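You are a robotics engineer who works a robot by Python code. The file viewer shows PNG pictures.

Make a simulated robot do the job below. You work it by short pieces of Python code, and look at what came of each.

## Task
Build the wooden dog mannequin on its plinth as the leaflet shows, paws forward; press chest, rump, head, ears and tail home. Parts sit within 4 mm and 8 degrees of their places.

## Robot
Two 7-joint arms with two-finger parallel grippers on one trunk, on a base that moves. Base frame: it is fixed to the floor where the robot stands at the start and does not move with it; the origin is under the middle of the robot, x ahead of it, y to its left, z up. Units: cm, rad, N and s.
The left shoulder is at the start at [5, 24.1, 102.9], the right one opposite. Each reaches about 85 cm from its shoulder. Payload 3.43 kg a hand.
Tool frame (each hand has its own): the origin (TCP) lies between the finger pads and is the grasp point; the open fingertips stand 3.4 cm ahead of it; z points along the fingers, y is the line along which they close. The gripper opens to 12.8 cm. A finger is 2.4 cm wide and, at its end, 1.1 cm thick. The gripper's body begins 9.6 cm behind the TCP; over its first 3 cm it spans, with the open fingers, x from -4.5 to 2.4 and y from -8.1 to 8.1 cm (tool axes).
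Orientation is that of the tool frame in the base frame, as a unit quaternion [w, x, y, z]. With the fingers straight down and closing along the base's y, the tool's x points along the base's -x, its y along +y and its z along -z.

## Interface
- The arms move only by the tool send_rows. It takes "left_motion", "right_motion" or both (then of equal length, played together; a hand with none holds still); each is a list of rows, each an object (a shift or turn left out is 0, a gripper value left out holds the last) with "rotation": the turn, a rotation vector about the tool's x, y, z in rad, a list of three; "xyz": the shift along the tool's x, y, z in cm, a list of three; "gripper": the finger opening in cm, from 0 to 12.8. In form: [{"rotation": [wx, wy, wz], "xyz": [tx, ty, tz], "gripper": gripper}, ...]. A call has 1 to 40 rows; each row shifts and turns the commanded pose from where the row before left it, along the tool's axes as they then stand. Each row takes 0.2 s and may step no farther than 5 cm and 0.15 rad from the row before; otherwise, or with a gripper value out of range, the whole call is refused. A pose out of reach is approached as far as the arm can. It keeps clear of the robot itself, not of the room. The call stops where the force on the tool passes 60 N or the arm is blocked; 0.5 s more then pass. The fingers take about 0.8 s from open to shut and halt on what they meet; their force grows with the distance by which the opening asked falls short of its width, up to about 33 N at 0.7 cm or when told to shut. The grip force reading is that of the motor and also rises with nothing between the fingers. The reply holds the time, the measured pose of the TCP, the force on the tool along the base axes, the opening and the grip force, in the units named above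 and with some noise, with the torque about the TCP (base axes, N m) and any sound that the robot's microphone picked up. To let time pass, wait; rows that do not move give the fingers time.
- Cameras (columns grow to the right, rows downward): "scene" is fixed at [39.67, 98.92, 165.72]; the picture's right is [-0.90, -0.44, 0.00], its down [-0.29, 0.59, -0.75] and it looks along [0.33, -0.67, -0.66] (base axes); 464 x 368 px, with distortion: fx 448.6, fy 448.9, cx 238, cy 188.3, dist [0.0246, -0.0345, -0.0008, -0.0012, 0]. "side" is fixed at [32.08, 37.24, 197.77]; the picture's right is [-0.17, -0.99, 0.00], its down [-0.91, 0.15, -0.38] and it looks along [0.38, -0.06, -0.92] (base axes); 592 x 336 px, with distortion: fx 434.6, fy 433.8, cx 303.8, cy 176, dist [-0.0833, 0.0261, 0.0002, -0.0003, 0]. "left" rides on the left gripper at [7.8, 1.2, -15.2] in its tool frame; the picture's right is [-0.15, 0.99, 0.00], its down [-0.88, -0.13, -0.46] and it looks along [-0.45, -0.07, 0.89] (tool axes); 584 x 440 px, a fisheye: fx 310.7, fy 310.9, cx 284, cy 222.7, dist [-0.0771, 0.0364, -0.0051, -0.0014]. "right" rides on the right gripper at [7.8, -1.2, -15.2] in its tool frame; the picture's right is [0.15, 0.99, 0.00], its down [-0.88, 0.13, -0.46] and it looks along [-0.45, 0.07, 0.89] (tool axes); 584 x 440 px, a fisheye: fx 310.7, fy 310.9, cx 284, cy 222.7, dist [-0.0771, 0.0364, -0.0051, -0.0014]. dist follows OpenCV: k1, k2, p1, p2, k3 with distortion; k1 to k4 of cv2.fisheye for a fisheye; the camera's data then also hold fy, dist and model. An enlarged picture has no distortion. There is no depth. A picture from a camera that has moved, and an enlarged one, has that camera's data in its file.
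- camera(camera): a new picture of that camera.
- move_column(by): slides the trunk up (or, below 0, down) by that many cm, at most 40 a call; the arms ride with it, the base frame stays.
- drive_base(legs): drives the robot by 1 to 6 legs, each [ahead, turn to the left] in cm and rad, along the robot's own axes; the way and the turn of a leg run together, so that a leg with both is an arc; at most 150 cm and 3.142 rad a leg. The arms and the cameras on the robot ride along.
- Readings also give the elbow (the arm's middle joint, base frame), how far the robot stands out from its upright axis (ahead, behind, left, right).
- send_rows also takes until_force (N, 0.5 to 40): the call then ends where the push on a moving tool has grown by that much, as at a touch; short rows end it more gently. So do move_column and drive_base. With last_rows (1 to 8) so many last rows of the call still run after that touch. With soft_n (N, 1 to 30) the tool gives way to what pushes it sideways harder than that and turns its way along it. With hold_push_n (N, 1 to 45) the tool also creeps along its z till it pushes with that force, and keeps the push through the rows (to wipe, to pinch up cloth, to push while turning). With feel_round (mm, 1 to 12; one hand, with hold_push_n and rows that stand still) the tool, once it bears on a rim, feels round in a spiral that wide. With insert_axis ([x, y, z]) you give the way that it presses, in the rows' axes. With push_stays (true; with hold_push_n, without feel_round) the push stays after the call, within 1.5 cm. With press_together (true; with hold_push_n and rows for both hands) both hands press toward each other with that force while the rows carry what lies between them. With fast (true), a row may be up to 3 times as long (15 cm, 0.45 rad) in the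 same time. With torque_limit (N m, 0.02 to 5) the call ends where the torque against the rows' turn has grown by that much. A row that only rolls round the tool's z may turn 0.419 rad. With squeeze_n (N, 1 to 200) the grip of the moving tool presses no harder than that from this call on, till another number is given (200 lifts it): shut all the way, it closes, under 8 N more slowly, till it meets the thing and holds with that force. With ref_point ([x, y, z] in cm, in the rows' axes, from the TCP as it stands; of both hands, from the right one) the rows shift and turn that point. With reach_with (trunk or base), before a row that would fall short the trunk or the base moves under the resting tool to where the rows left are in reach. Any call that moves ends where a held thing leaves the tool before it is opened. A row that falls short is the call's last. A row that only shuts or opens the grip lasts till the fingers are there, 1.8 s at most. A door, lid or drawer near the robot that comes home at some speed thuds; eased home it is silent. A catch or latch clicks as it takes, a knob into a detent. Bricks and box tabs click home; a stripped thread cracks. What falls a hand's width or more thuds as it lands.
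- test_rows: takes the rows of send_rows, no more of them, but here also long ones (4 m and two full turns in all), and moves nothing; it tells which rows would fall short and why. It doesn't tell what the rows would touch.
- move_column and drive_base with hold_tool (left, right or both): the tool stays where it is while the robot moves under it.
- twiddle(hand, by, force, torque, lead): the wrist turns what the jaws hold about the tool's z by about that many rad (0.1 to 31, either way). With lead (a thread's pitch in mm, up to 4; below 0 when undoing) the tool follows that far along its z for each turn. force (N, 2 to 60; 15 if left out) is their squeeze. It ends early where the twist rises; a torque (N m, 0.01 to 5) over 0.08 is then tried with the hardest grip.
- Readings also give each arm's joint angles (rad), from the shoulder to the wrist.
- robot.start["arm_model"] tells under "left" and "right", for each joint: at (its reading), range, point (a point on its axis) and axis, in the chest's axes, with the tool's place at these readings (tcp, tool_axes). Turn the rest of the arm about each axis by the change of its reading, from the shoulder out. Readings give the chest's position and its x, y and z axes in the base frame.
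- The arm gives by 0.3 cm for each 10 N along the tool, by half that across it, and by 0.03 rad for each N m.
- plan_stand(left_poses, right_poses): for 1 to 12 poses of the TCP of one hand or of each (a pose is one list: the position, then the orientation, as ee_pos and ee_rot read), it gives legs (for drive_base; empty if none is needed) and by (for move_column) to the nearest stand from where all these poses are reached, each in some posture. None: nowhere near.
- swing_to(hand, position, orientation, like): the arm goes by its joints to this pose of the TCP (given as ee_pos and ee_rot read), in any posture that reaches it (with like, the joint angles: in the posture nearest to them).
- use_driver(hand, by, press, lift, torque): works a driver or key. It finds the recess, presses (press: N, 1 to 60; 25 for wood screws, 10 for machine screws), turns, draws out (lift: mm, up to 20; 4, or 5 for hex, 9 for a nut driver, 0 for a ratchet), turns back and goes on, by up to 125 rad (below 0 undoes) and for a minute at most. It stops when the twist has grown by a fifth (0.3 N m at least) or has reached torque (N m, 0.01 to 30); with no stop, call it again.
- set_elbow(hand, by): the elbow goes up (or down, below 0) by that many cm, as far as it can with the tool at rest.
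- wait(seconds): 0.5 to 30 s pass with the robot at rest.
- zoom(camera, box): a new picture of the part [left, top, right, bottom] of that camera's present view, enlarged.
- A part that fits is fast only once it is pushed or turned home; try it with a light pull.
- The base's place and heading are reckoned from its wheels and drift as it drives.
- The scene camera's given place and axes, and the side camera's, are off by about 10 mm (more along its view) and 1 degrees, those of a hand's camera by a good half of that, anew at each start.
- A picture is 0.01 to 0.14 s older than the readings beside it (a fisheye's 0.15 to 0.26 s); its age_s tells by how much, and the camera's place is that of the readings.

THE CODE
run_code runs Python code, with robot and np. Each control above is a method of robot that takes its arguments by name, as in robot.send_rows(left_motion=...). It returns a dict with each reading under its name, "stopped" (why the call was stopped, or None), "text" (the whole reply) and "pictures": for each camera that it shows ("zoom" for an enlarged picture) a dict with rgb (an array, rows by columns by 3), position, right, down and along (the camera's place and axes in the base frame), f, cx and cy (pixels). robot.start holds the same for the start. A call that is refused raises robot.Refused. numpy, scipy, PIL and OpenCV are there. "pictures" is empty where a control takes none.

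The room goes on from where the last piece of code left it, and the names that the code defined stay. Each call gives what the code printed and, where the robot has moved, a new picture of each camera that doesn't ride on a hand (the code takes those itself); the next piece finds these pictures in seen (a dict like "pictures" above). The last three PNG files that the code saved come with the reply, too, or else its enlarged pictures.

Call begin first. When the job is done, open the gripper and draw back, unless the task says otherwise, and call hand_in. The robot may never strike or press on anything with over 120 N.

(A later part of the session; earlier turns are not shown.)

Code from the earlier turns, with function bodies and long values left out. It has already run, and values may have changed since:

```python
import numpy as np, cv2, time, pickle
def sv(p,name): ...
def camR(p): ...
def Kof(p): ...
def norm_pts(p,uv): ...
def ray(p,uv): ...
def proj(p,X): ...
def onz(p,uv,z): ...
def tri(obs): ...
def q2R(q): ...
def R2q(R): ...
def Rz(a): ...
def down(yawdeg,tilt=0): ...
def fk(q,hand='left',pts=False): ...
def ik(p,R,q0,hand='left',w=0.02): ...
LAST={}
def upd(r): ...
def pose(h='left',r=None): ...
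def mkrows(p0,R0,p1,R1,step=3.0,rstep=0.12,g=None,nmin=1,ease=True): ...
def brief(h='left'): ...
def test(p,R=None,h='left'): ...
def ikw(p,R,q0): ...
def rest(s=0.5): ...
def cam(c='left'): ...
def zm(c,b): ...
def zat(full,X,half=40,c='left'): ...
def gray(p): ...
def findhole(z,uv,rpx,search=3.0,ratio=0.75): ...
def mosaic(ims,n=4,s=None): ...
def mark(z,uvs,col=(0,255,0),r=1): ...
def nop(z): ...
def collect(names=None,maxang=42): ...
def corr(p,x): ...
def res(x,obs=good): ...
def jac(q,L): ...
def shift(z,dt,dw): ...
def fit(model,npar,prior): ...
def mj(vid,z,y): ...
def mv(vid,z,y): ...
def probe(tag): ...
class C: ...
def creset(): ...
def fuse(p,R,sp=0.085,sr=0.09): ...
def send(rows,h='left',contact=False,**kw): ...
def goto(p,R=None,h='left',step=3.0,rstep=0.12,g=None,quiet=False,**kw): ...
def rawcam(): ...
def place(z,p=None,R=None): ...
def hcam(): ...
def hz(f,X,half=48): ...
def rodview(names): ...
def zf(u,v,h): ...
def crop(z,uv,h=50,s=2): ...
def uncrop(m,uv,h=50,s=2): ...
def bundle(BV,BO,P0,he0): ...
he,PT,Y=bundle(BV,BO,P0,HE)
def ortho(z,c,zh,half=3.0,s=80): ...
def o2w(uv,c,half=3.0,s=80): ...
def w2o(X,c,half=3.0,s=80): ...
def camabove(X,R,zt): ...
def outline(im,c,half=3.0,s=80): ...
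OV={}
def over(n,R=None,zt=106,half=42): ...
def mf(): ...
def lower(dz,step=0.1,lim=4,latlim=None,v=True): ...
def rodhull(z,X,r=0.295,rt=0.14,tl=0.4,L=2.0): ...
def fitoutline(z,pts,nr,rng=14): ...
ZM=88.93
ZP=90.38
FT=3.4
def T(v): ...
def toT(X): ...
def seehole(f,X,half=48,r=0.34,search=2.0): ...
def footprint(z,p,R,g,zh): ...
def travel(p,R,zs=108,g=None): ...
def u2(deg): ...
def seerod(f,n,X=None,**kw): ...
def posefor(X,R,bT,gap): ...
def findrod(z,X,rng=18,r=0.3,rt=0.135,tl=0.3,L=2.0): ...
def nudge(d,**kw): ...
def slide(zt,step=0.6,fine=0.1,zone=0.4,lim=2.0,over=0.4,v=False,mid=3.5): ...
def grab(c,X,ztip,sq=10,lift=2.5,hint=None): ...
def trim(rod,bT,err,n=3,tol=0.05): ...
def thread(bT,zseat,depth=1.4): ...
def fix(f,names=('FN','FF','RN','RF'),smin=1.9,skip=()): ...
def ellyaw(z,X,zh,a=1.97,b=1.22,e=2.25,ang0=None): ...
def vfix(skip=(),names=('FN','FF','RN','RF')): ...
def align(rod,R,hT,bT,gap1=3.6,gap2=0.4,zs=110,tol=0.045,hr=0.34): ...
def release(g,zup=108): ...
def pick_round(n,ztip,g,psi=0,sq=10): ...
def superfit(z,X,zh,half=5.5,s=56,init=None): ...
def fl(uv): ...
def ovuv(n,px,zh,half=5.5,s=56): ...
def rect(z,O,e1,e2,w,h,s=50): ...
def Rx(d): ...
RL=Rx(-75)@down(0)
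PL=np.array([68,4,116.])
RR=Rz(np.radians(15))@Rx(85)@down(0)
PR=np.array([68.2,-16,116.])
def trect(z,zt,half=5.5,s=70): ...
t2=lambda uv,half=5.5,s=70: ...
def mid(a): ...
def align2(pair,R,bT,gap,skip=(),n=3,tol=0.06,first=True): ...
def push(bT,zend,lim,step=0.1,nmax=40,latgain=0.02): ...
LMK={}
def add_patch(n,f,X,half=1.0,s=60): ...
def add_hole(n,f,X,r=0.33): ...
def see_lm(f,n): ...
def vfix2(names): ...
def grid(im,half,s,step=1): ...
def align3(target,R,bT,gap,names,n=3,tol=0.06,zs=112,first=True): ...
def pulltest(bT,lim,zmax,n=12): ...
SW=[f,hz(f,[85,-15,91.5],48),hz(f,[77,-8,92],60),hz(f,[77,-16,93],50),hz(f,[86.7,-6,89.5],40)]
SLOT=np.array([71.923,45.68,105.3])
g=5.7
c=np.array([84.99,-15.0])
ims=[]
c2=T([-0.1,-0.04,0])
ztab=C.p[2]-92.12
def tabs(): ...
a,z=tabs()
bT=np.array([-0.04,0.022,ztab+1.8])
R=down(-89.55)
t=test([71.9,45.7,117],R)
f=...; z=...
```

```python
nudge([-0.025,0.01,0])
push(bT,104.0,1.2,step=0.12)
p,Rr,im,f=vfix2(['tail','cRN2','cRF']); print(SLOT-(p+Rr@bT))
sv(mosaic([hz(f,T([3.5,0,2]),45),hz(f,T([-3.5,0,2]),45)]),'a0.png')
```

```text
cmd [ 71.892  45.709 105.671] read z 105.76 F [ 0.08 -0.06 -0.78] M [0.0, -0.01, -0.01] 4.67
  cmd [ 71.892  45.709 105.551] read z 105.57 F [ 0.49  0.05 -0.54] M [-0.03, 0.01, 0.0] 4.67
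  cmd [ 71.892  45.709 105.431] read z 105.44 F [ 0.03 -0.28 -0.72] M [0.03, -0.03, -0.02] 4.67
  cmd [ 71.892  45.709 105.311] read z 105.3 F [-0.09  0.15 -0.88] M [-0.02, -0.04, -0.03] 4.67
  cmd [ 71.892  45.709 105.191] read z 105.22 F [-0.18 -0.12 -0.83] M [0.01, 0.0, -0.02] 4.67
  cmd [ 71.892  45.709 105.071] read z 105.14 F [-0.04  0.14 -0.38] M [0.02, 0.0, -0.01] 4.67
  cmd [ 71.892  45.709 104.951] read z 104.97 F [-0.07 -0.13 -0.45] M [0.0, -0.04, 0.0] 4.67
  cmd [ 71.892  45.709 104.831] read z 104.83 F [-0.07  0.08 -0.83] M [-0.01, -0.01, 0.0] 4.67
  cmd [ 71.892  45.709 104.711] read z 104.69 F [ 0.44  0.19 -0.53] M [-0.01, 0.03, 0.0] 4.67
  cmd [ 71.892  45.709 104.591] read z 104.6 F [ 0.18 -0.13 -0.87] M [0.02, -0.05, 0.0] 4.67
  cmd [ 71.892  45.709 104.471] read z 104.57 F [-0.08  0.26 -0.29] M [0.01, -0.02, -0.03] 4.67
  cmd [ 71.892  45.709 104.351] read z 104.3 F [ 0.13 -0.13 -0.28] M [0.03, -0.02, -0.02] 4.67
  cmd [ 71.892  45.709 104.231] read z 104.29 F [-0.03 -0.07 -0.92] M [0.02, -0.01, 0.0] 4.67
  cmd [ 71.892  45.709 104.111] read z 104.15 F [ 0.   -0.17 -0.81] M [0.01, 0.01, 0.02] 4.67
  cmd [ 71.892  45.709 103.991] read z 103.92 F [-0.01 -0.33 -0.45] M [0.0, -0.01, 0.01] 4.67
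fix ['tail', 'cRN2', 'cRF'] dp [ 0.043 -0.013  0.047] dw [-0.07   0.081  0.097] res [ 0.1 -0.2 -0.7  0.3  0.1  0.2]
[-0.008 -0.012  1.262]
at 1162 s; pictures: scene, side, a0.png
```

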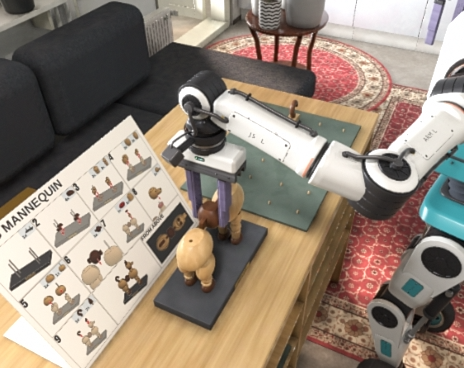

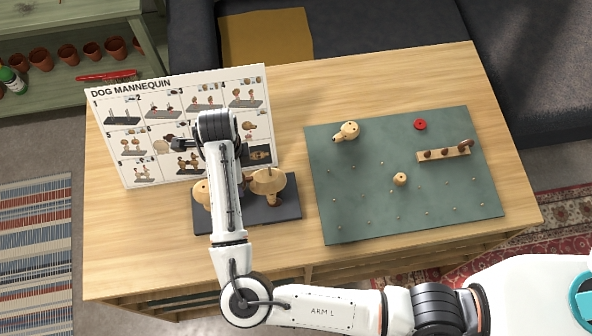

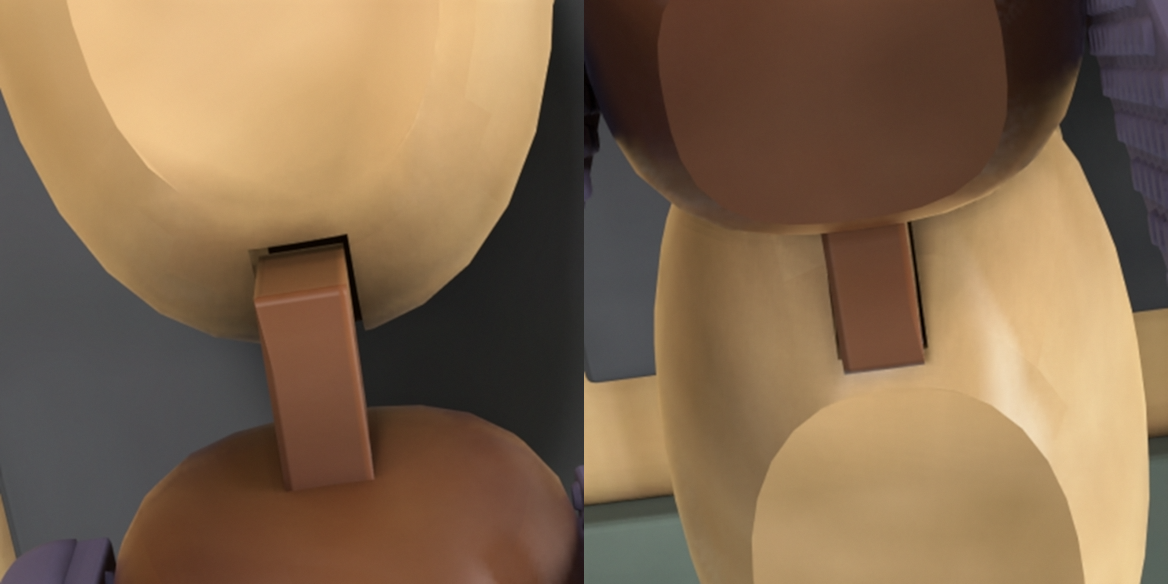

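```python
ok=slide(101.65+bT[2],step=0.4,lim=2.5,over=0.7,v=True)
if ok:
    release(5.8,116)
    goto([76,45.7,116],down(0),quiet=True,g=8); p,Rr,im,f=vfix2(['tail','cFN','cRN'])
    sv(hz(f,[71.9,45.7,103],85),'a0.png')
    sc=cam('scene'); sv(zat(sc,[71.8,45,100],55,'scene'),'a1.png')
```

```text
[ 71.872  45.746 106.585] [ 0.06  0.04 -0.54] 4.67
   [ 71.872  45.746 106.185] [-0.07 -0.27 -0.6 ] 4.67
   [ 71.872  45.746 105.785] [ 0.12 -0.17 -0.37] 4.67
   [ 71.872  45.746 105.385] [ 0.36 -0.09 -0.46] 4.67
   [ 71.872  45.746 105.043] [-0.34 -0.27 -0.7 ] 4.67
   [ 71.872  45.746 104.943] [ 0.14 -0.05 -0.78] 4.67
   [ 71.872  45.746 104.843] [-0.01 -0.02 -0.45] 4.67
   [ 71.872  45.746 104.743] [-0.29 -0.18 -0.32] 4.67
   [ 71.872  45.746 104.643] [ 0.03 -0.16 -0.48] 4.67
   [ 71.872  45.746 104.543] [0.13 0.33 0.26] 4.67
   [ 71.872  45.746 104.443] [0.35 0.58 2.42] 4.67
   [ 71.881  45.761 104.343] [-0.1   0.95  4.07] 4.67
slide True end [ 71.881  45.761 104.343  -0.1     0.95    4.07 ] target 104.64 max lat 0.96 max Fz before 2.42
released 5.78 [-0.05 -0.03 -0.11]
fix ['tail', 'cFN', 'cRN'] dp [-0.029 -0.076  0.204] dw [-0.159  0.03   0.201] res [ 0.3  0.1 -0.2  0.  -0.7 -0.3]
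at 1185 s; pictures: scene, side, a0.png, a1.png
```

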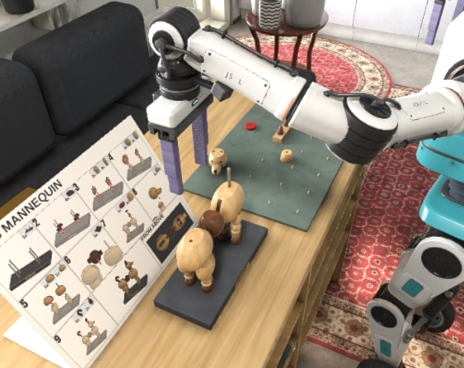

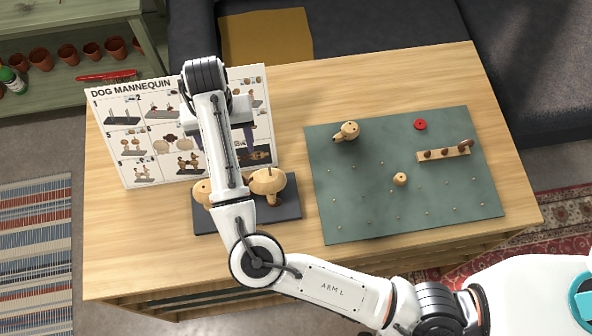

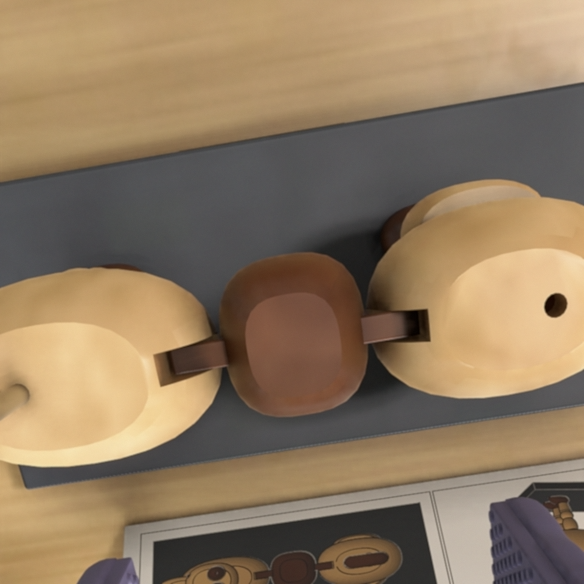

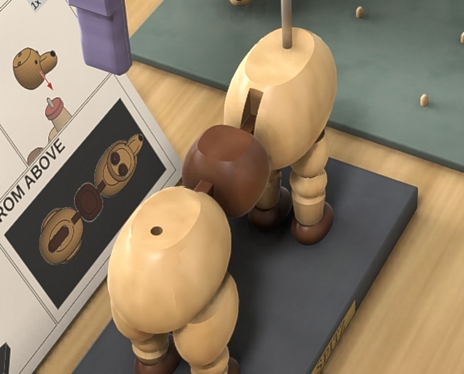

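```python
PIN=np.array([71.92,37.72,110.58]); obs=[]; ims=[]
for p,R in [([77,38,117],down(0)),([70,40,117],down(-30)),([72,35,117],down(35)),([71.9,37.7,117],down(0))]:
    t=test(p,R)
    if not t.startswith('every'): print(t); continue
    goto(p,R,quiet=True); p_,Rr,im,f=vfix2(['tail','cFN','cRN'])
    X,s,z,im=seerod(f,'pin',X=PIN); print(X,s); obs.append((z,proj(z,X))); ims.append(crop(im,proj(z,X),80,2))
X,e=tri(obs); print(X,e); sv(mosaic(ims),'a0.png'); print(LAST['left_joint angles'])
```

```text
fix ['tail', 'cFN', 'cRN'] dp [ 0.024  0.054 -0.098] dw [-0.003  0.097  0.029] res [ 0.1  0.5  0.4 -0.2 -1.1 -1.5]
[ 71.859  37.757 110.58 ] 1.9396314689887837
left hand would fall short: row 6 (row 6: joint 1, 3, 6 at its end (1 is at the shoulder); short by 0.8 cm and 0.052 rad; another posture of the arm reaches the last pose; with reach_with the robot looks for a place from which the rows are in reach)
no hole found
fix ['cFN', 'cRN'] dp [ 0.075  0.352 -0.751] dw [ 0.025 -0.021 -0.03 ] res [ 0.2  0.1 -0.2 -0.1]
[ 71.761  37.882 110.58 ] 1.295559822526839
fix ['tail', 'cFN', 'cRN'] dp [ 0.032 -0.018 -0.146] dw [-0.078  0.014  0.141] res [ 0.2  0.2  0.3 -0.1 -1.6 -0.5]
[ 71.912  37.795 110.58 ] 1.8473008793113042
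[ 71.786  37.796 110.812] [0.056 0.093 0.043]
[2.672, 1.41, -2.229, 1.501, 1.7, -2.011, 0.288]
at 1192 s; pictures: scene, side, a0.png
```

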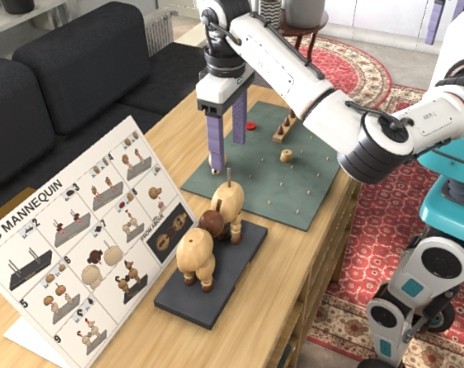

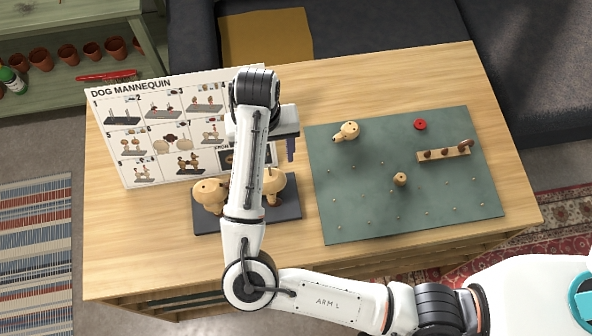

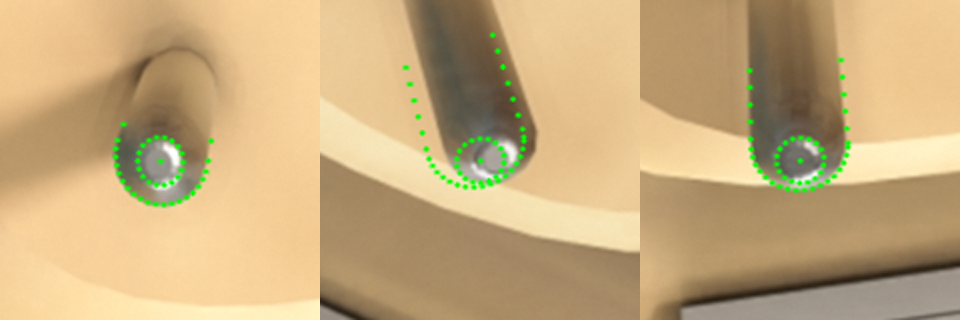

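```python
PIN=np.array([71.88,37.78,110.58]); LMK['pin']=('rod',PIN)
def turn(a):
    r=upd(robot.drive_base(legs=[[0,a]])); rest(); creset(); print(r['robot x, y, heading'],r['stopped'],C.p)
goto([74,20,117],down(0),quiet=True); goto([72,-2,112],down(-10),quiet=True)
turn(0.19)
for p in ([71.9,37.7,118],[71.9,37.7,122]): print(test(p,down(0)))
n='neck'; h=PT[n][2]-ZM; print(h)
R=down(0); g=4.3; travel([PT[n][0],PT[n][1],96.5],R,g=g,zs=106)
f=hcam(); X,rr,z,im=seehole(f,PT[n],r=0.345); print(X-PT[n],rr)
z2=hz(f,X,70); sv(mosaic([im,mark(z2,footprint(z2,X,R,g,ZM))]),'a1.png')
```

```text
[24.6, -7.62, -0.028] None [ 70.03   6.93 111.91]
every row is in reach
every row is in reach
2.6424964703315794
[-0.02   0.016  0.   ] 0.35065075017017966
at 1202 s; pictures: scene, side, a1.png
```

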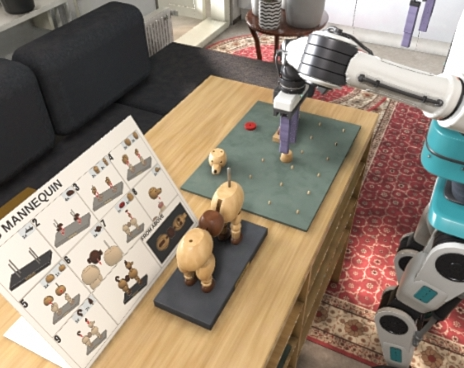

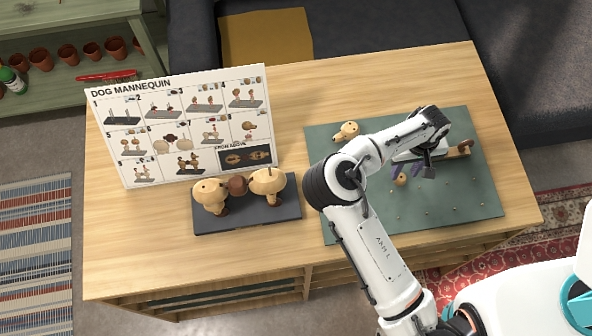

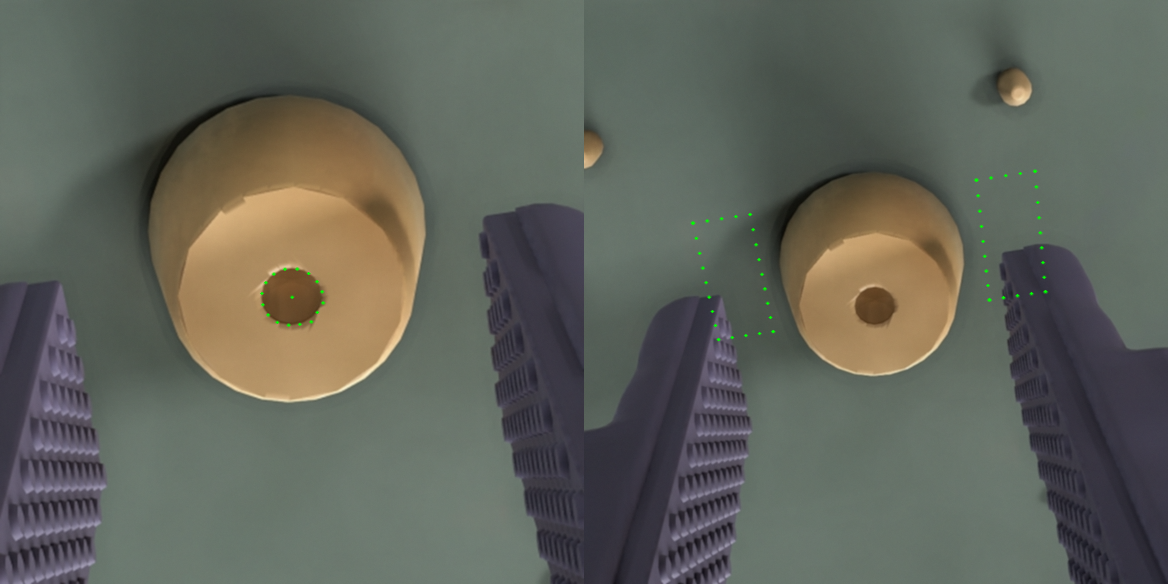

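```python
hT,ims=grab(X,X,ZM+0.18,sq=8); sv(mosaic(ims,3,400),'a0.png')
bT=hT+[0,0,h]; R=down(0)
goto([C.p[0],C.p[1],110],quiet=True); goto([72,22,120],quiet=True)
goto(posefor(PIN,R,bT,6.5),R,quiet=True); goto(posefor(PIN,R,bT,5.5),R,quiet=True,step=0.5)
p,Rr,im0,f=vfix2(['pin','tail','cFN','cRN']); print('with pin',PIN-(p+Rr@bT))
print(add_hole('tail2',f,LMK['tail'][1])); add_patch('cFN3',f,[65.55,31.4,ZP]); add_patch('cRN3',f,[65.5,59.3,ZP])
goto(posefor(PIN+C.p-p,R,bT,0.45),R,quiet=True,step=1)
err,im,f=align3(PIN,R,bT,0.45,['tail2','cFN3','cRN3'],first=False)
X3,rr,z,im3=seehole(f,f['tool'][0]+f['tool'][1]@hT,r=0.345)
if X3 is not None: print(f['tool'][1].T@(X3-f['tool'][0]),hT)
sv(mosaic([mosaic([im0,im],1),mark(im3,[proj(z,PIN-[0,0,k]) for k in (3,4,5)],(255,0,0),2)]),'a1.png')
```

```text
before [ 0.014 -0.04   0.96 ] 0.3481340147639749
grip 3.33 7.9 [ 0.01  0.12 -0.4 ]
gripped [-0.008  0.006  0.96 ] 0.34871173470790956
[ 0.09 -0.08 -0.11]
lifted [-0.012  0.009  0.96 ] 0.3513140831073566 3.33
fix ['tail', 'cFN', 'cRN'] dp [-0.039  0.083 -0.212] dw [-0.016  0.042  0.052] res [ 0.1  0.2  0.4 -0.2 -1.  -0.4]
with pin [ 0.066 -0.083 -5.277]
[ 71.857  53.358 104.85 ]
fix ['tail2', 'cFN3', 'cRN3'] dp [-0.04   0.067 -0.169] dw [ 0.018 -0.027  0.017] res [-0.1 -0.2  0.   0.1  0.2  0.4]
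err [-0.    -0.004 -0.492] tool yaw 0.02
[-0.012  0.005  0.96 ] [-0.012  0.009  0.96 ]
at 1218 s; pictures: scene, side, a0.png, a1.png
```

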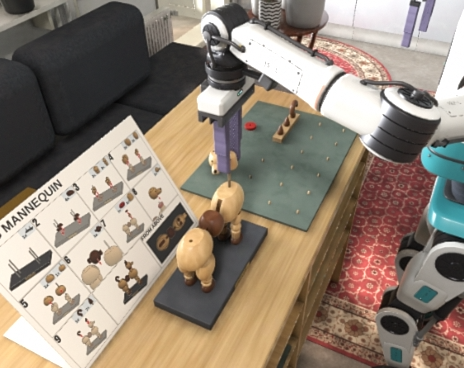

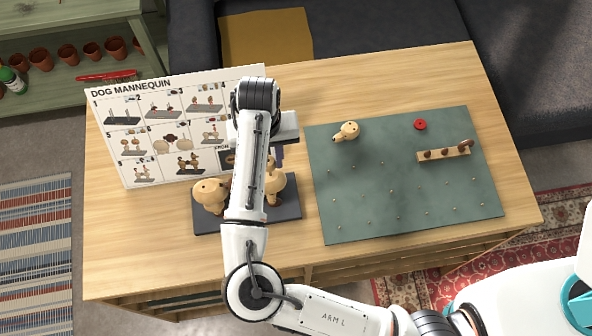

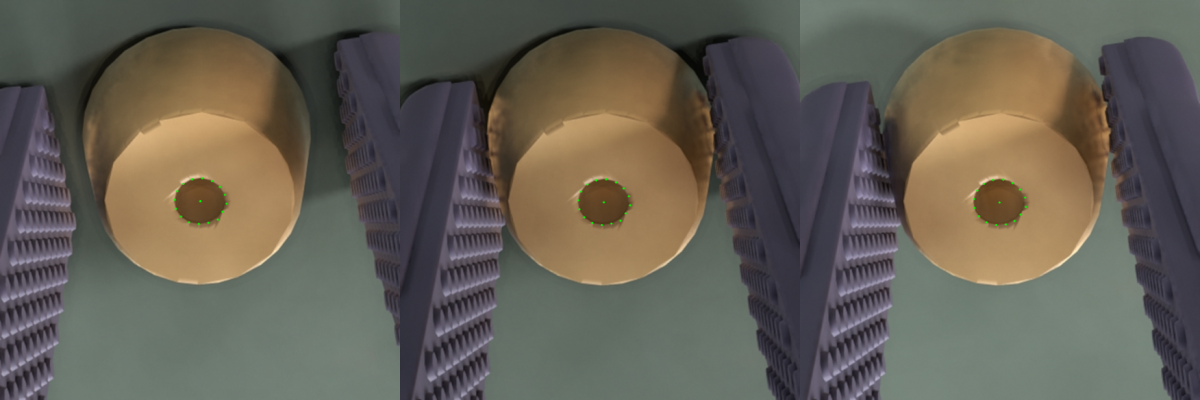

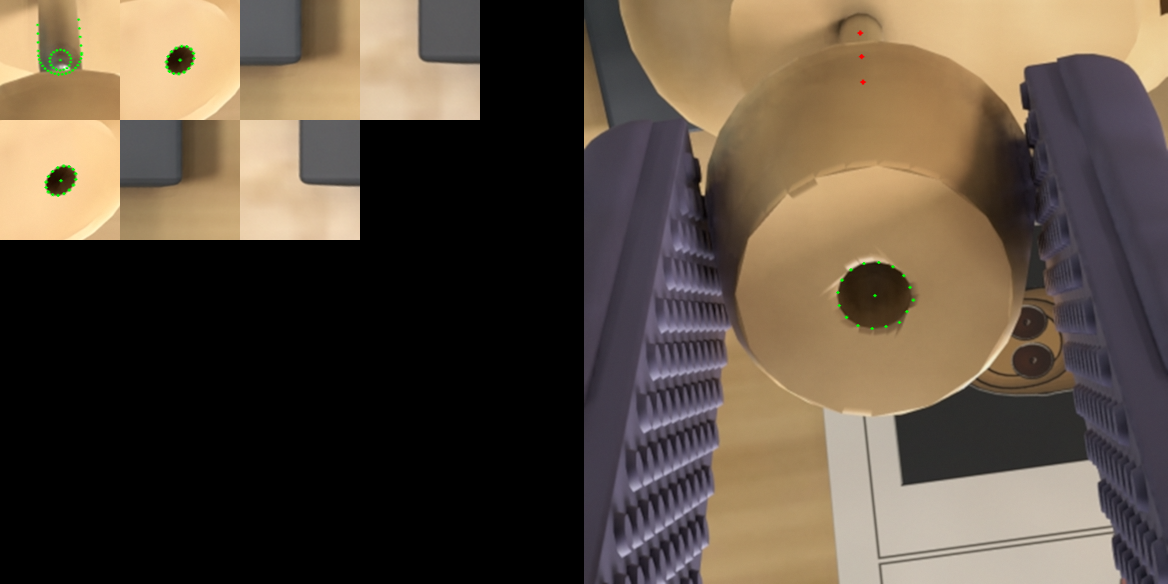

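```python
ok=thread(bT,105.62+0.17)
if ok:
    release(4.4,117)
    p,Rr,im0,f=vfix2(['pin','tail2','cFN3','cRN3']); X,s,z,im=seerod(f,'pin',X=PIN); print(X,s); sv(im,'a0.png')
    goto([72,20,117],quiet=True); goto([72,8,112],down(0),quiet=True); turn(-0.17)
    PT['collar']=np.array([87.25,-6.65,89.75]); R=down(-30); g=4.6
    t=test([87.25,-6.65,103],R); print(t, test([87.25,-6.65,92.5],R))
    if t.startswith('every'):
        travel([87.25,-6.65,95.5],R,g=g,zs=103); f=hcam(); X,rr,z,im=seehole(f,PT['collar'],r=0.345); print(X,rr)
        z2=hz(f,PT['collar'],70); sv(mosaic([im,mark(z2,footprint(z2,PT['collar'],R,g,ZM))]),'a1.png')
        print(tri([(z,proj(z,X)),(SW[4],fl((913-584,798-584)))]))
```

```text
entered, max F [0.48 0.27 0.57]
slide True end [ 71.906  37.708 109.243  -0.08    0.62    2.29 ] target 109.39 max lat 0.63 max Fz before 0.44
released 4.42 [-0.04 -0.19 -0.05]
fix ['pin', 'tail2', 'cFN3', 'cRN3'] dp [-0.089  0.097 -0.159] dw [ 0.056 -0.057  0.009] res [-0.1 -0.5  0.1  0.2  0.1  0.5 -0.  -0.2]
[ 71.886  37.779 110.58 ] 2.047890322457948
[24.72, -7.68, -0.196] None [ 73.97  -0.08 112.01]
every row is in reach every row is in reach
[87.358 -6.555 89.75 ] 0.35121253510003186
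(array([87.339, -6.548, 89.817]), array([0.007, 0.007]))
at 1254 s; pictures: scene, side, a0.png, a1.png
```

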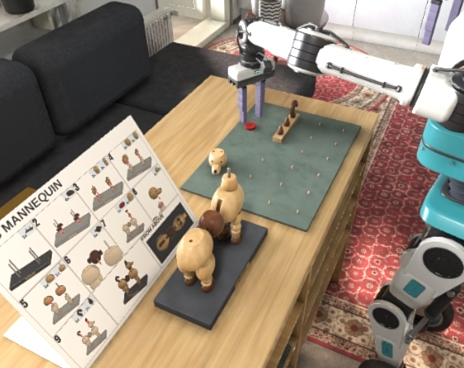

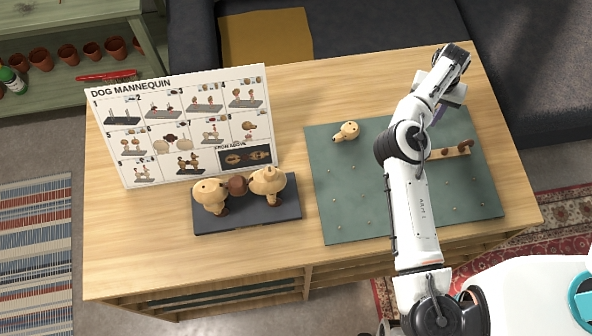

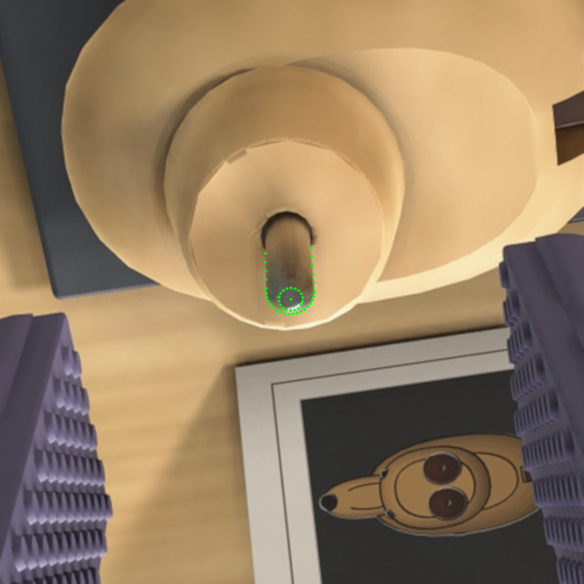

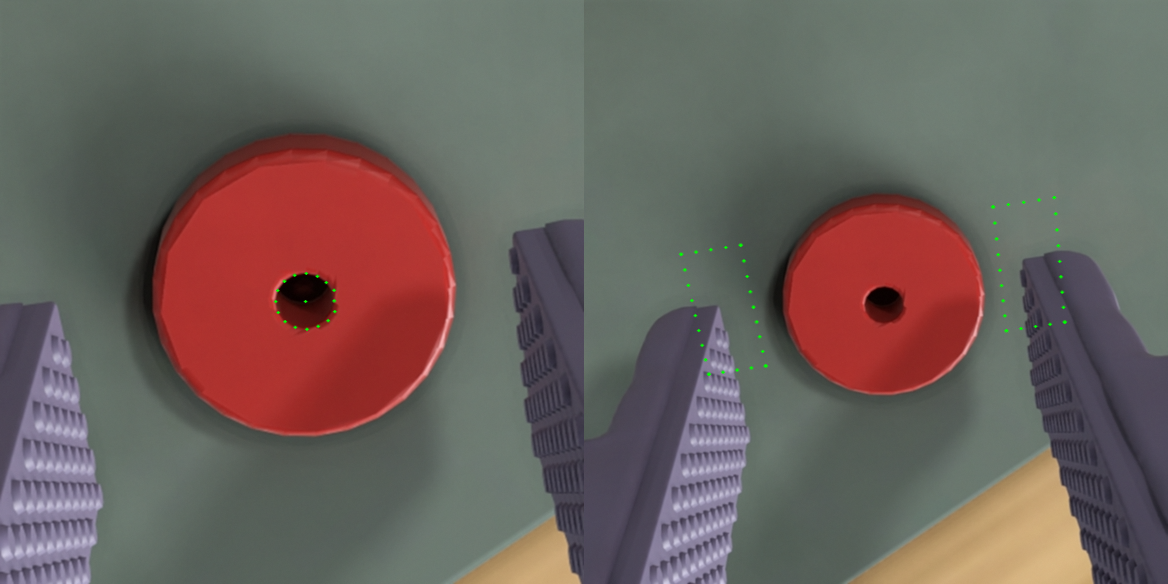

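```python
X=np.array([87.35,-6.55,89.77]); h=0.84
seehole.__defaults__=(48,0.345,2.0)
hT,ims=grab(X,X,ZM+0.14,sq=9); sv(mosaic(ims,3,400),'a0.png')
bT=hT+[0,0,h]; R=down(0)
goto([C.p[0],C.p[1],103],quiet=True); goto([74,-2,112],down(-10),quiet=True); turn(0.17)
goto([72,22,119],R,quiet=True)
err,im,f=align3(PIN,R,bT,0.45,['tail2','cFN3','cRN3'],zs=119)
X3,rr,z,im3=seehole(f,f['tool'][0]+f['tool'][1]@hT,r=0.345)
if X3 is not None: print(f['tool'][1].T@(X3-f['tool'][0]),hT)
sv(mosaic([im,mark(im3,[proj(z,PIN-[0,0,k]) for k in (0,2.3,3,4,5)],(0,0,255),2)]),'a1.png')
```

```text
before [0.048 0.04  2.673] 0.35388690710547216
grip 3.51 7.9 [ 0.13 -0.09  0.19]
gripped [0.061 0.035 2.673] 0.35412753757924637
[-0.31  0.37 -0.43]
lifted [0.065 0.05  2.673] 0.36454123449316356 3.51
[24.73, -7.3, -0.026] None [ 72.27   6.26 111.98]
fix ['tail2', 'cFN3', 'cRN3'] dp [-0.002  0.088 -0.154] dw [0.13 0.02 0.17] res [-0.4 -0.1  0.1  0.3  0.9 -0.3]
err [-0.008 -0.102 -0.29 ] tool yaw 0.24
fix ['tail2', 'cFN3', 'cRN3'] dp [-0.043  0.038 -0.135] dw [0.096 0.032 0.161] res [-0.4 -0.1  0.1  0.2  0.8 -0.3]
err [ 0.04   0.021 -0.309] tool yaw 0.23
no hole found
at 1274 s; pictures: scene, side, a0.png, a1.png
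```

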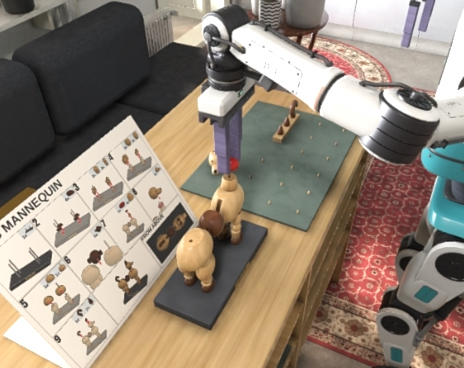

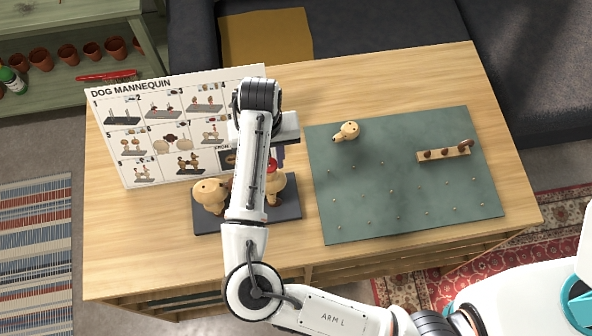

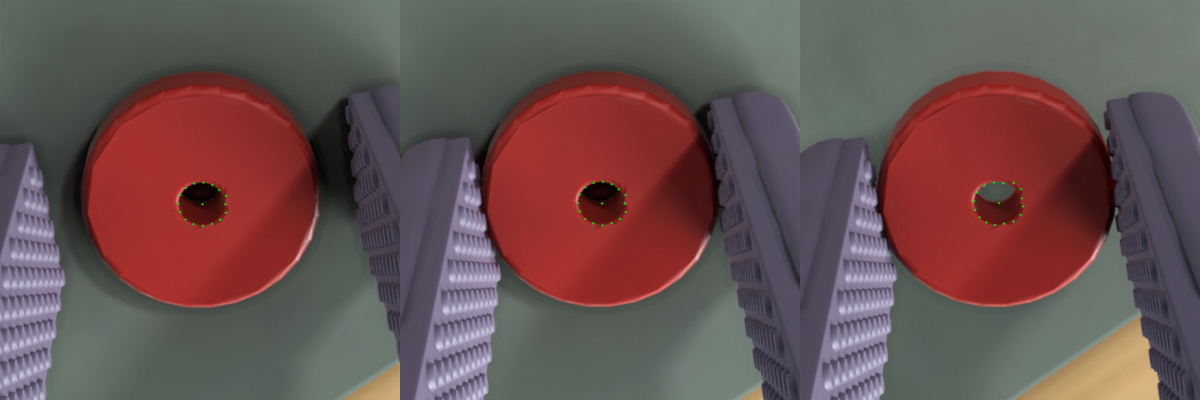

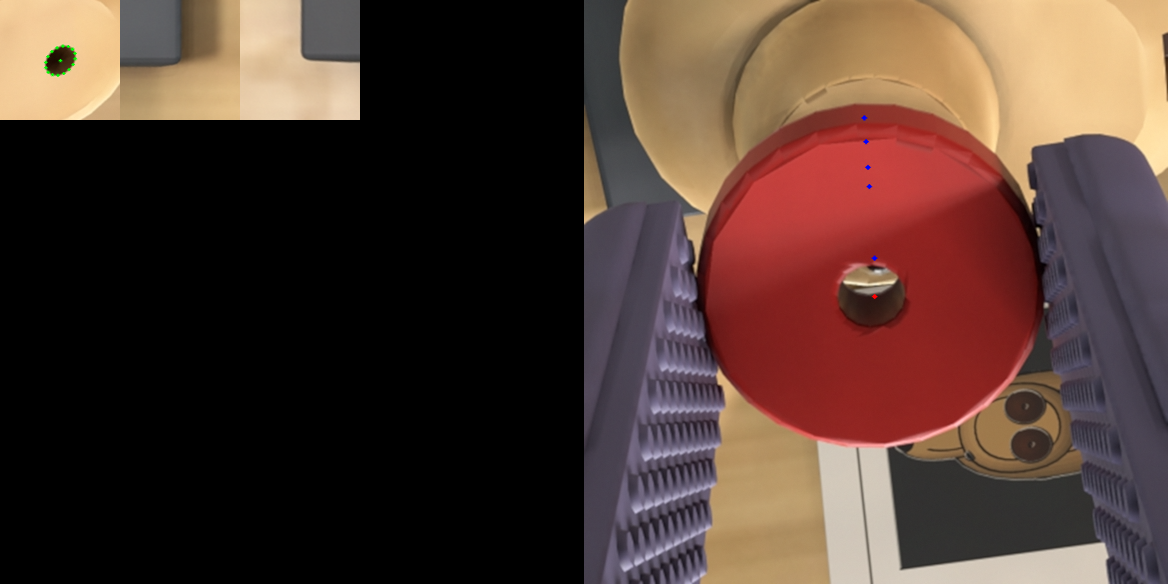

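```python
nudge([0.02,0.035,0]); bT[1]=0.015
ok=thread(bT,108.26+0.1,depth=1.2)
if ok:
    release(4.6,117)
    p,Rr,im0,f=vfix2(['pin','tail2','cFN3','cRN3']); X,s,z,im=seerod(f,'pin',X=PIN,L=1.2); print(X,s); sv(im,'a0.png')
z=OV['head'][1]; HA,HB=[onz(z,findhole(z,proj(z,PT[n]),0.33*z['f']/31)[0],93.38) for n in('headA','headB')]; print(HA,HB,np.linalg.norm(HA-HB))
xh,i1=superfit(z,np.array([87.4,13.7,0]),91.3,init=[110,2.7,2.4,2.3]); print(xh)
nose=o2w((712-616,382),PT['head'],5.5,56); print('nose',nose, np.degrees(np.arctan2(*(nose-(HA+HB)[:2]/2)[::-1])), np.degrees(np.arctan2(*(HA-HB)[:2][::-1]))+90)
sv(i1,'a1.png')
```

```text
entered, max F [0.22 0.32 0.42]
slide True end [ 71.967  37.695 111.673   0.46    0.47    2.76 ] target 111.87 max lat 0.66 max Fz before 0.56
released 4.59 [0.03 0.24 0.9 ]
fix ['pin', 'tail2', 'cFN3', 'cRN3'] dp [-0.046  0.03  -0.136] dw [ 0.127 -0.018  0.054] res [-0.3 -0.4  0.   0.3  0.5  0.4 -0.  -0.7]
[ 71.887  37.785 110.58 ] 3.3549421736403735
[88.75  14.038 93.38 ] [86.784 13.316 93.38 ] 2.0945918509013506
[ 87.368  15.081 105.001   3.7     2.483   2.729]
nose [85.87  18.777] 110.4105635219357 110.18813339125593
at 1294 s; pictures: scene, side, a0.png, a1.png
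```

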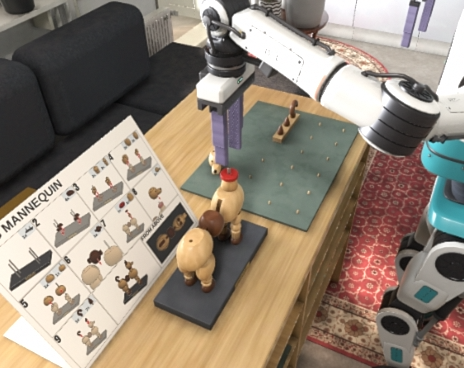

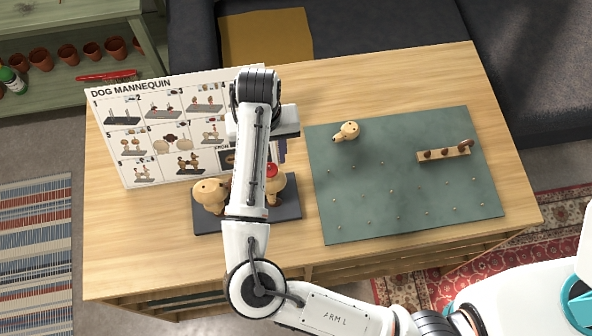

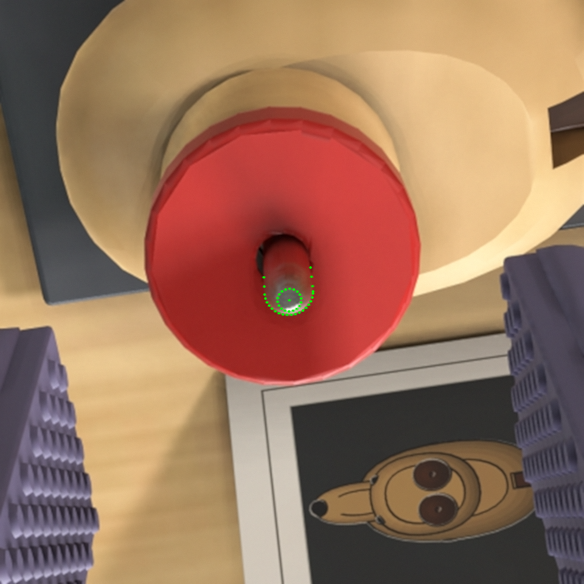

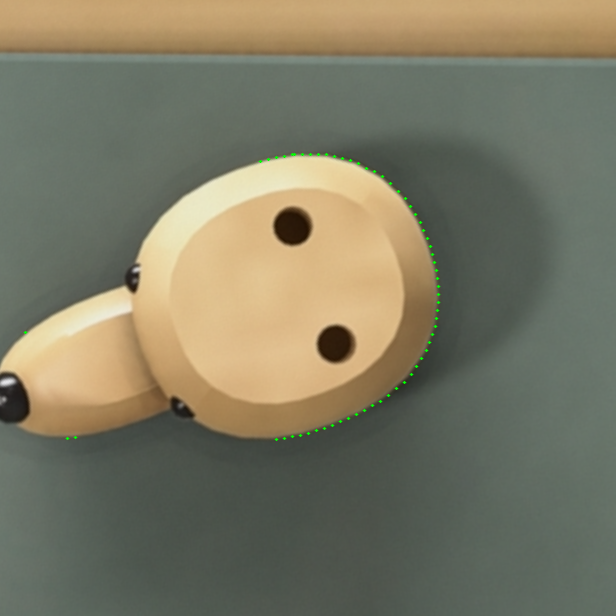

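```python
R=down(-90); goto([71.88,37.8,119],R,quiet=True,g=5.0); goto([71.88,37.8,115.3],step=0.8,quiet=True)
rest(); f=hcam()
LMK['rslot0']=None; del LMK['rslot0']
X,s,z,im=seerod(f,'pin',X=PIN,L=1.2); print(X-PIN,s)
cands={'cs':[71.93,41.65,105.3],'rs':[71.92,49.71,104.45],'lf1':[84.5,46,92.5],'lf2':[88,39,97],'mat':[56.9,26.8,ZM]}
sv(mosaic([mark(f,[proj(f,v) for v in cands.values()],r=2),im]),'a0.png')
```

```text
[ 0.044 -0.087  0.   ] 3.0169174018865013
at 1300 s; pictures: scene, side, a0.png
```

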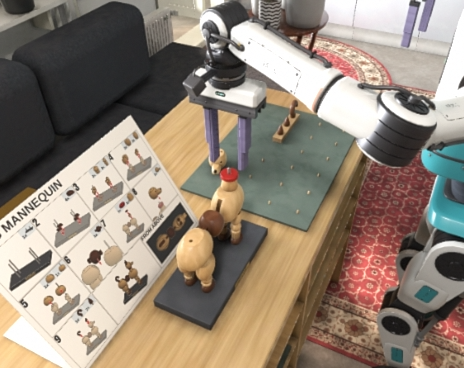

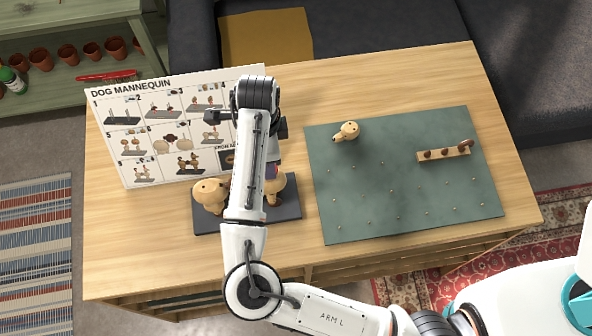

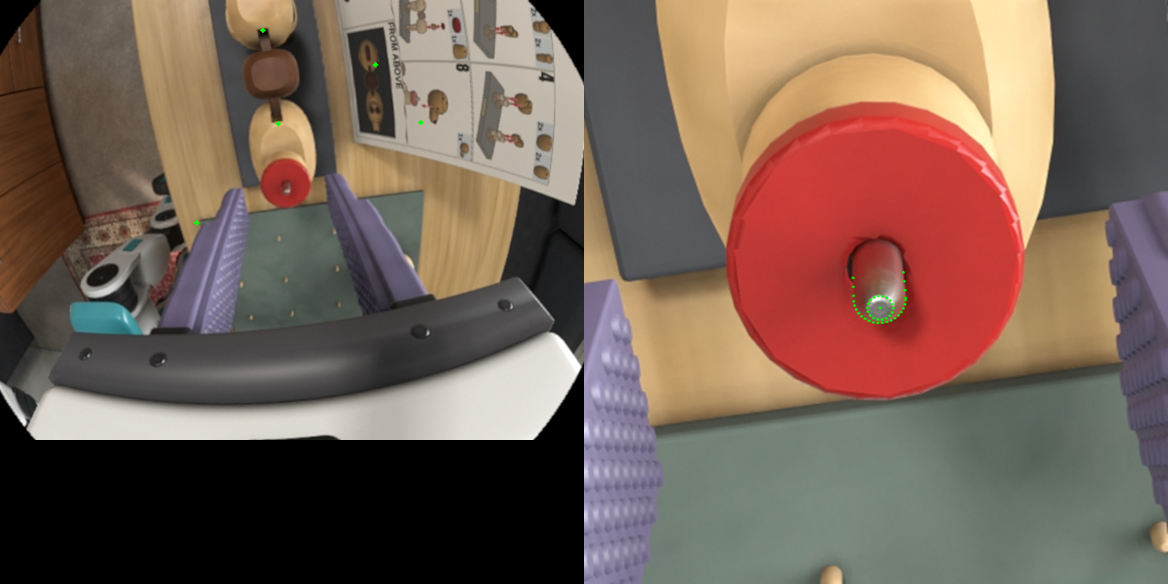

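```python
f=place(f,C.p+[0,0,-0.14],C.R); X,s,z,im=seerod(f,'pin',X=PIN,L=1.2); f=place(f,C.p+[0,0,-0.14]-(X-PIN),C.R); print(f['tool'][0]-C.p)
def onleaf(f,uv):
    o,d=ray(f,uv); nrm=np.array([-np.sin(np.radians(52)),0,np.cos(np.radians(52))]); return o+d*((np.array([81.5,40,88.7])-o)@nrm)/(d@nrm)
ims=[add_patch('cs',f,cands['cs'],0.8),add_patch('rs',f,cands['rs'],0.8),add_patch('lf1',f,onleaf(f,(376,124)),1.6,40),add_patch('lf2',f,onleaf(f,(451,70)),1.6,40)]
print([LMK[k][1] for k in('lf1','lf2')]); sv(mosaic(ims),'a0.png')
goto([71.88,37.8,119],quiet=True); goto([76,22,117],down(0),quiet=True)
ang=110.3; R=down(ang); g=6.0; c=(HA+HB)/2+0.5*u2(ang)
t=test([c[0],c[1],104],R); print(t)
if t.startswith('every'):
    travel([c[0],c[1],98.5],R,g=g,zs=104); f=hcam()
    A,rr,z,imA=seehole(f,HA,r=0.33); B,rr,z,imB=seehole(f,HB,r=0.33); print(A-HA,B-HB)
    c=(A+B)/2+0.5*u2(ang); z2=hz(f,c-[0,0,2],90); sv(mosaic([imA,mark(z2,footprint(z2,c,R,g,ZM+1))]),'a1.png')
```

```text
[-0.047  0.032 -0.14 ]
[array([83.897, 38.193, 91.768]), array([ 90.637,  45.346, 100.395])]
every row is in reach
[-0.03  0.09  0.  ] [-0.029  0.076  0.   ]
at 1310 s; pictures: scene, side, a0.png, a1.png
```

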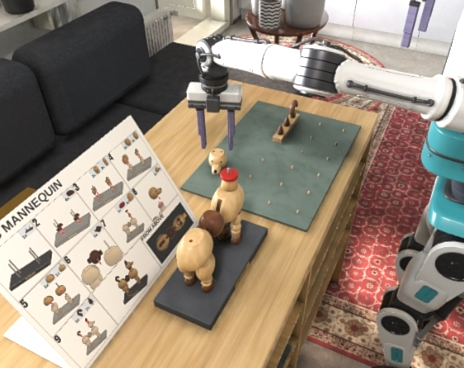

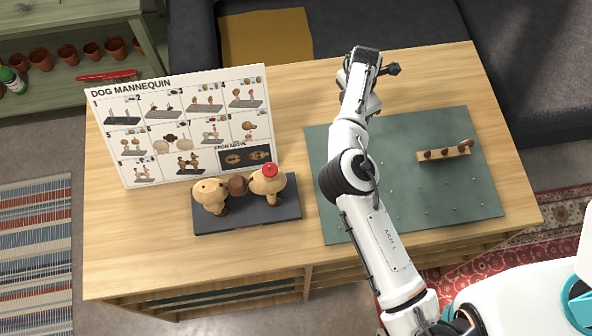

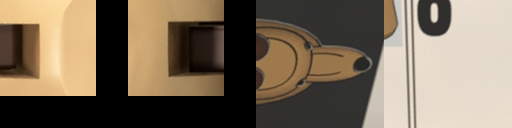

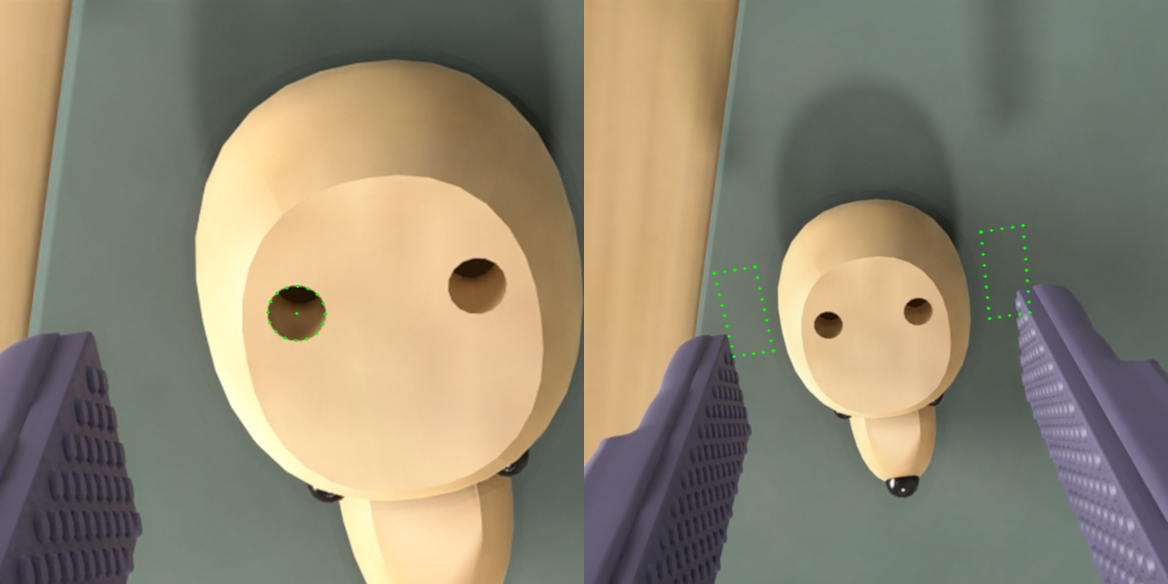

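```python
goto([c[0],c[1],ZM+0.9+FT],step=1.2,quiet=True); rest(); print(mf(),C.p); zt_bot=C.p[2]-ZM
def earholes(A,B):
    f=hcam(); out=[]
    for X in (A,B):
        Y,rr,z,im=seehole(f,X,r=0.33); out.append(toT(Y))
    return out
print('before',earholes(A,B))
send([{'gripper':0.0}],squeeze_n=20); rest(0.8); print('grip',LAST['left_opening'],LAST['left_gripper_force'],mf())
aT,bT_=earholes(A,B); print('gripped',aT,bT_)
goto(C.p+[0,0,2.5],step=0.5,quiet=True); rest(); print(mf()); aT,bT_=earholes(T(aT),T(bT_)); print('lifted',aT,bT_)
goto([c[0],c[1],106],quiet=True); goto([72,8,115],down(10),quiet=True,rstep=0.11)
goto(PL,RL,rstep=0.1); t=test(PR,RR,'right'); print(t)
if t.startswith('every'):
    goto(PR,RR,'right'); rest(0.8)
    fr=cam('right'); zr=zat(fr,T([-0.5,0,zt_bot]),50,'right'); sv(mosaic([grid(trect(zr,zt_bot,half=5,s=80),5,80,5),grid(trect(zr,3.4,half=5,s=80),5,80,5)]),'a1.png')
```

```text
[-0.41 -0.14  0.11] [87.564 14.224 93.212]
before [array([ 0.503, -1.013, -0.177]), array([ 0.505,  1.097, -0.178])]
grip 4.66 19.2 [ 0.09 -0.25 -0.09]
gripped [ 0.521 -1.026 -0.177] [ 0.527  1.073 -0.178]
[-0.12  0.17 -0.6 ]
lifted [ 0.524 -1.029 -0.178] [ 0.527  1.073 -0.179]
t=1325.8 left p=[ 67.9    3.96 115.9 ] w=[-75.05  -0.12  -0.12] F=[0.6, 0.1, -0.2] M=[0.02, 0.0, -0.01] op=4.66 gf=19.2 stop=None
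every row is in reach
t=1329.1 right p=[ 68.15 -15.94 116.1 ] w=[84.71 11.36 12.25] F=[0.5, -0.9, -0.9] M=[0.01, -0.04, 0.04] op=12.78 gf=0.1 stop=None
at 1330 s; pictures: scene, side, a1.png
```

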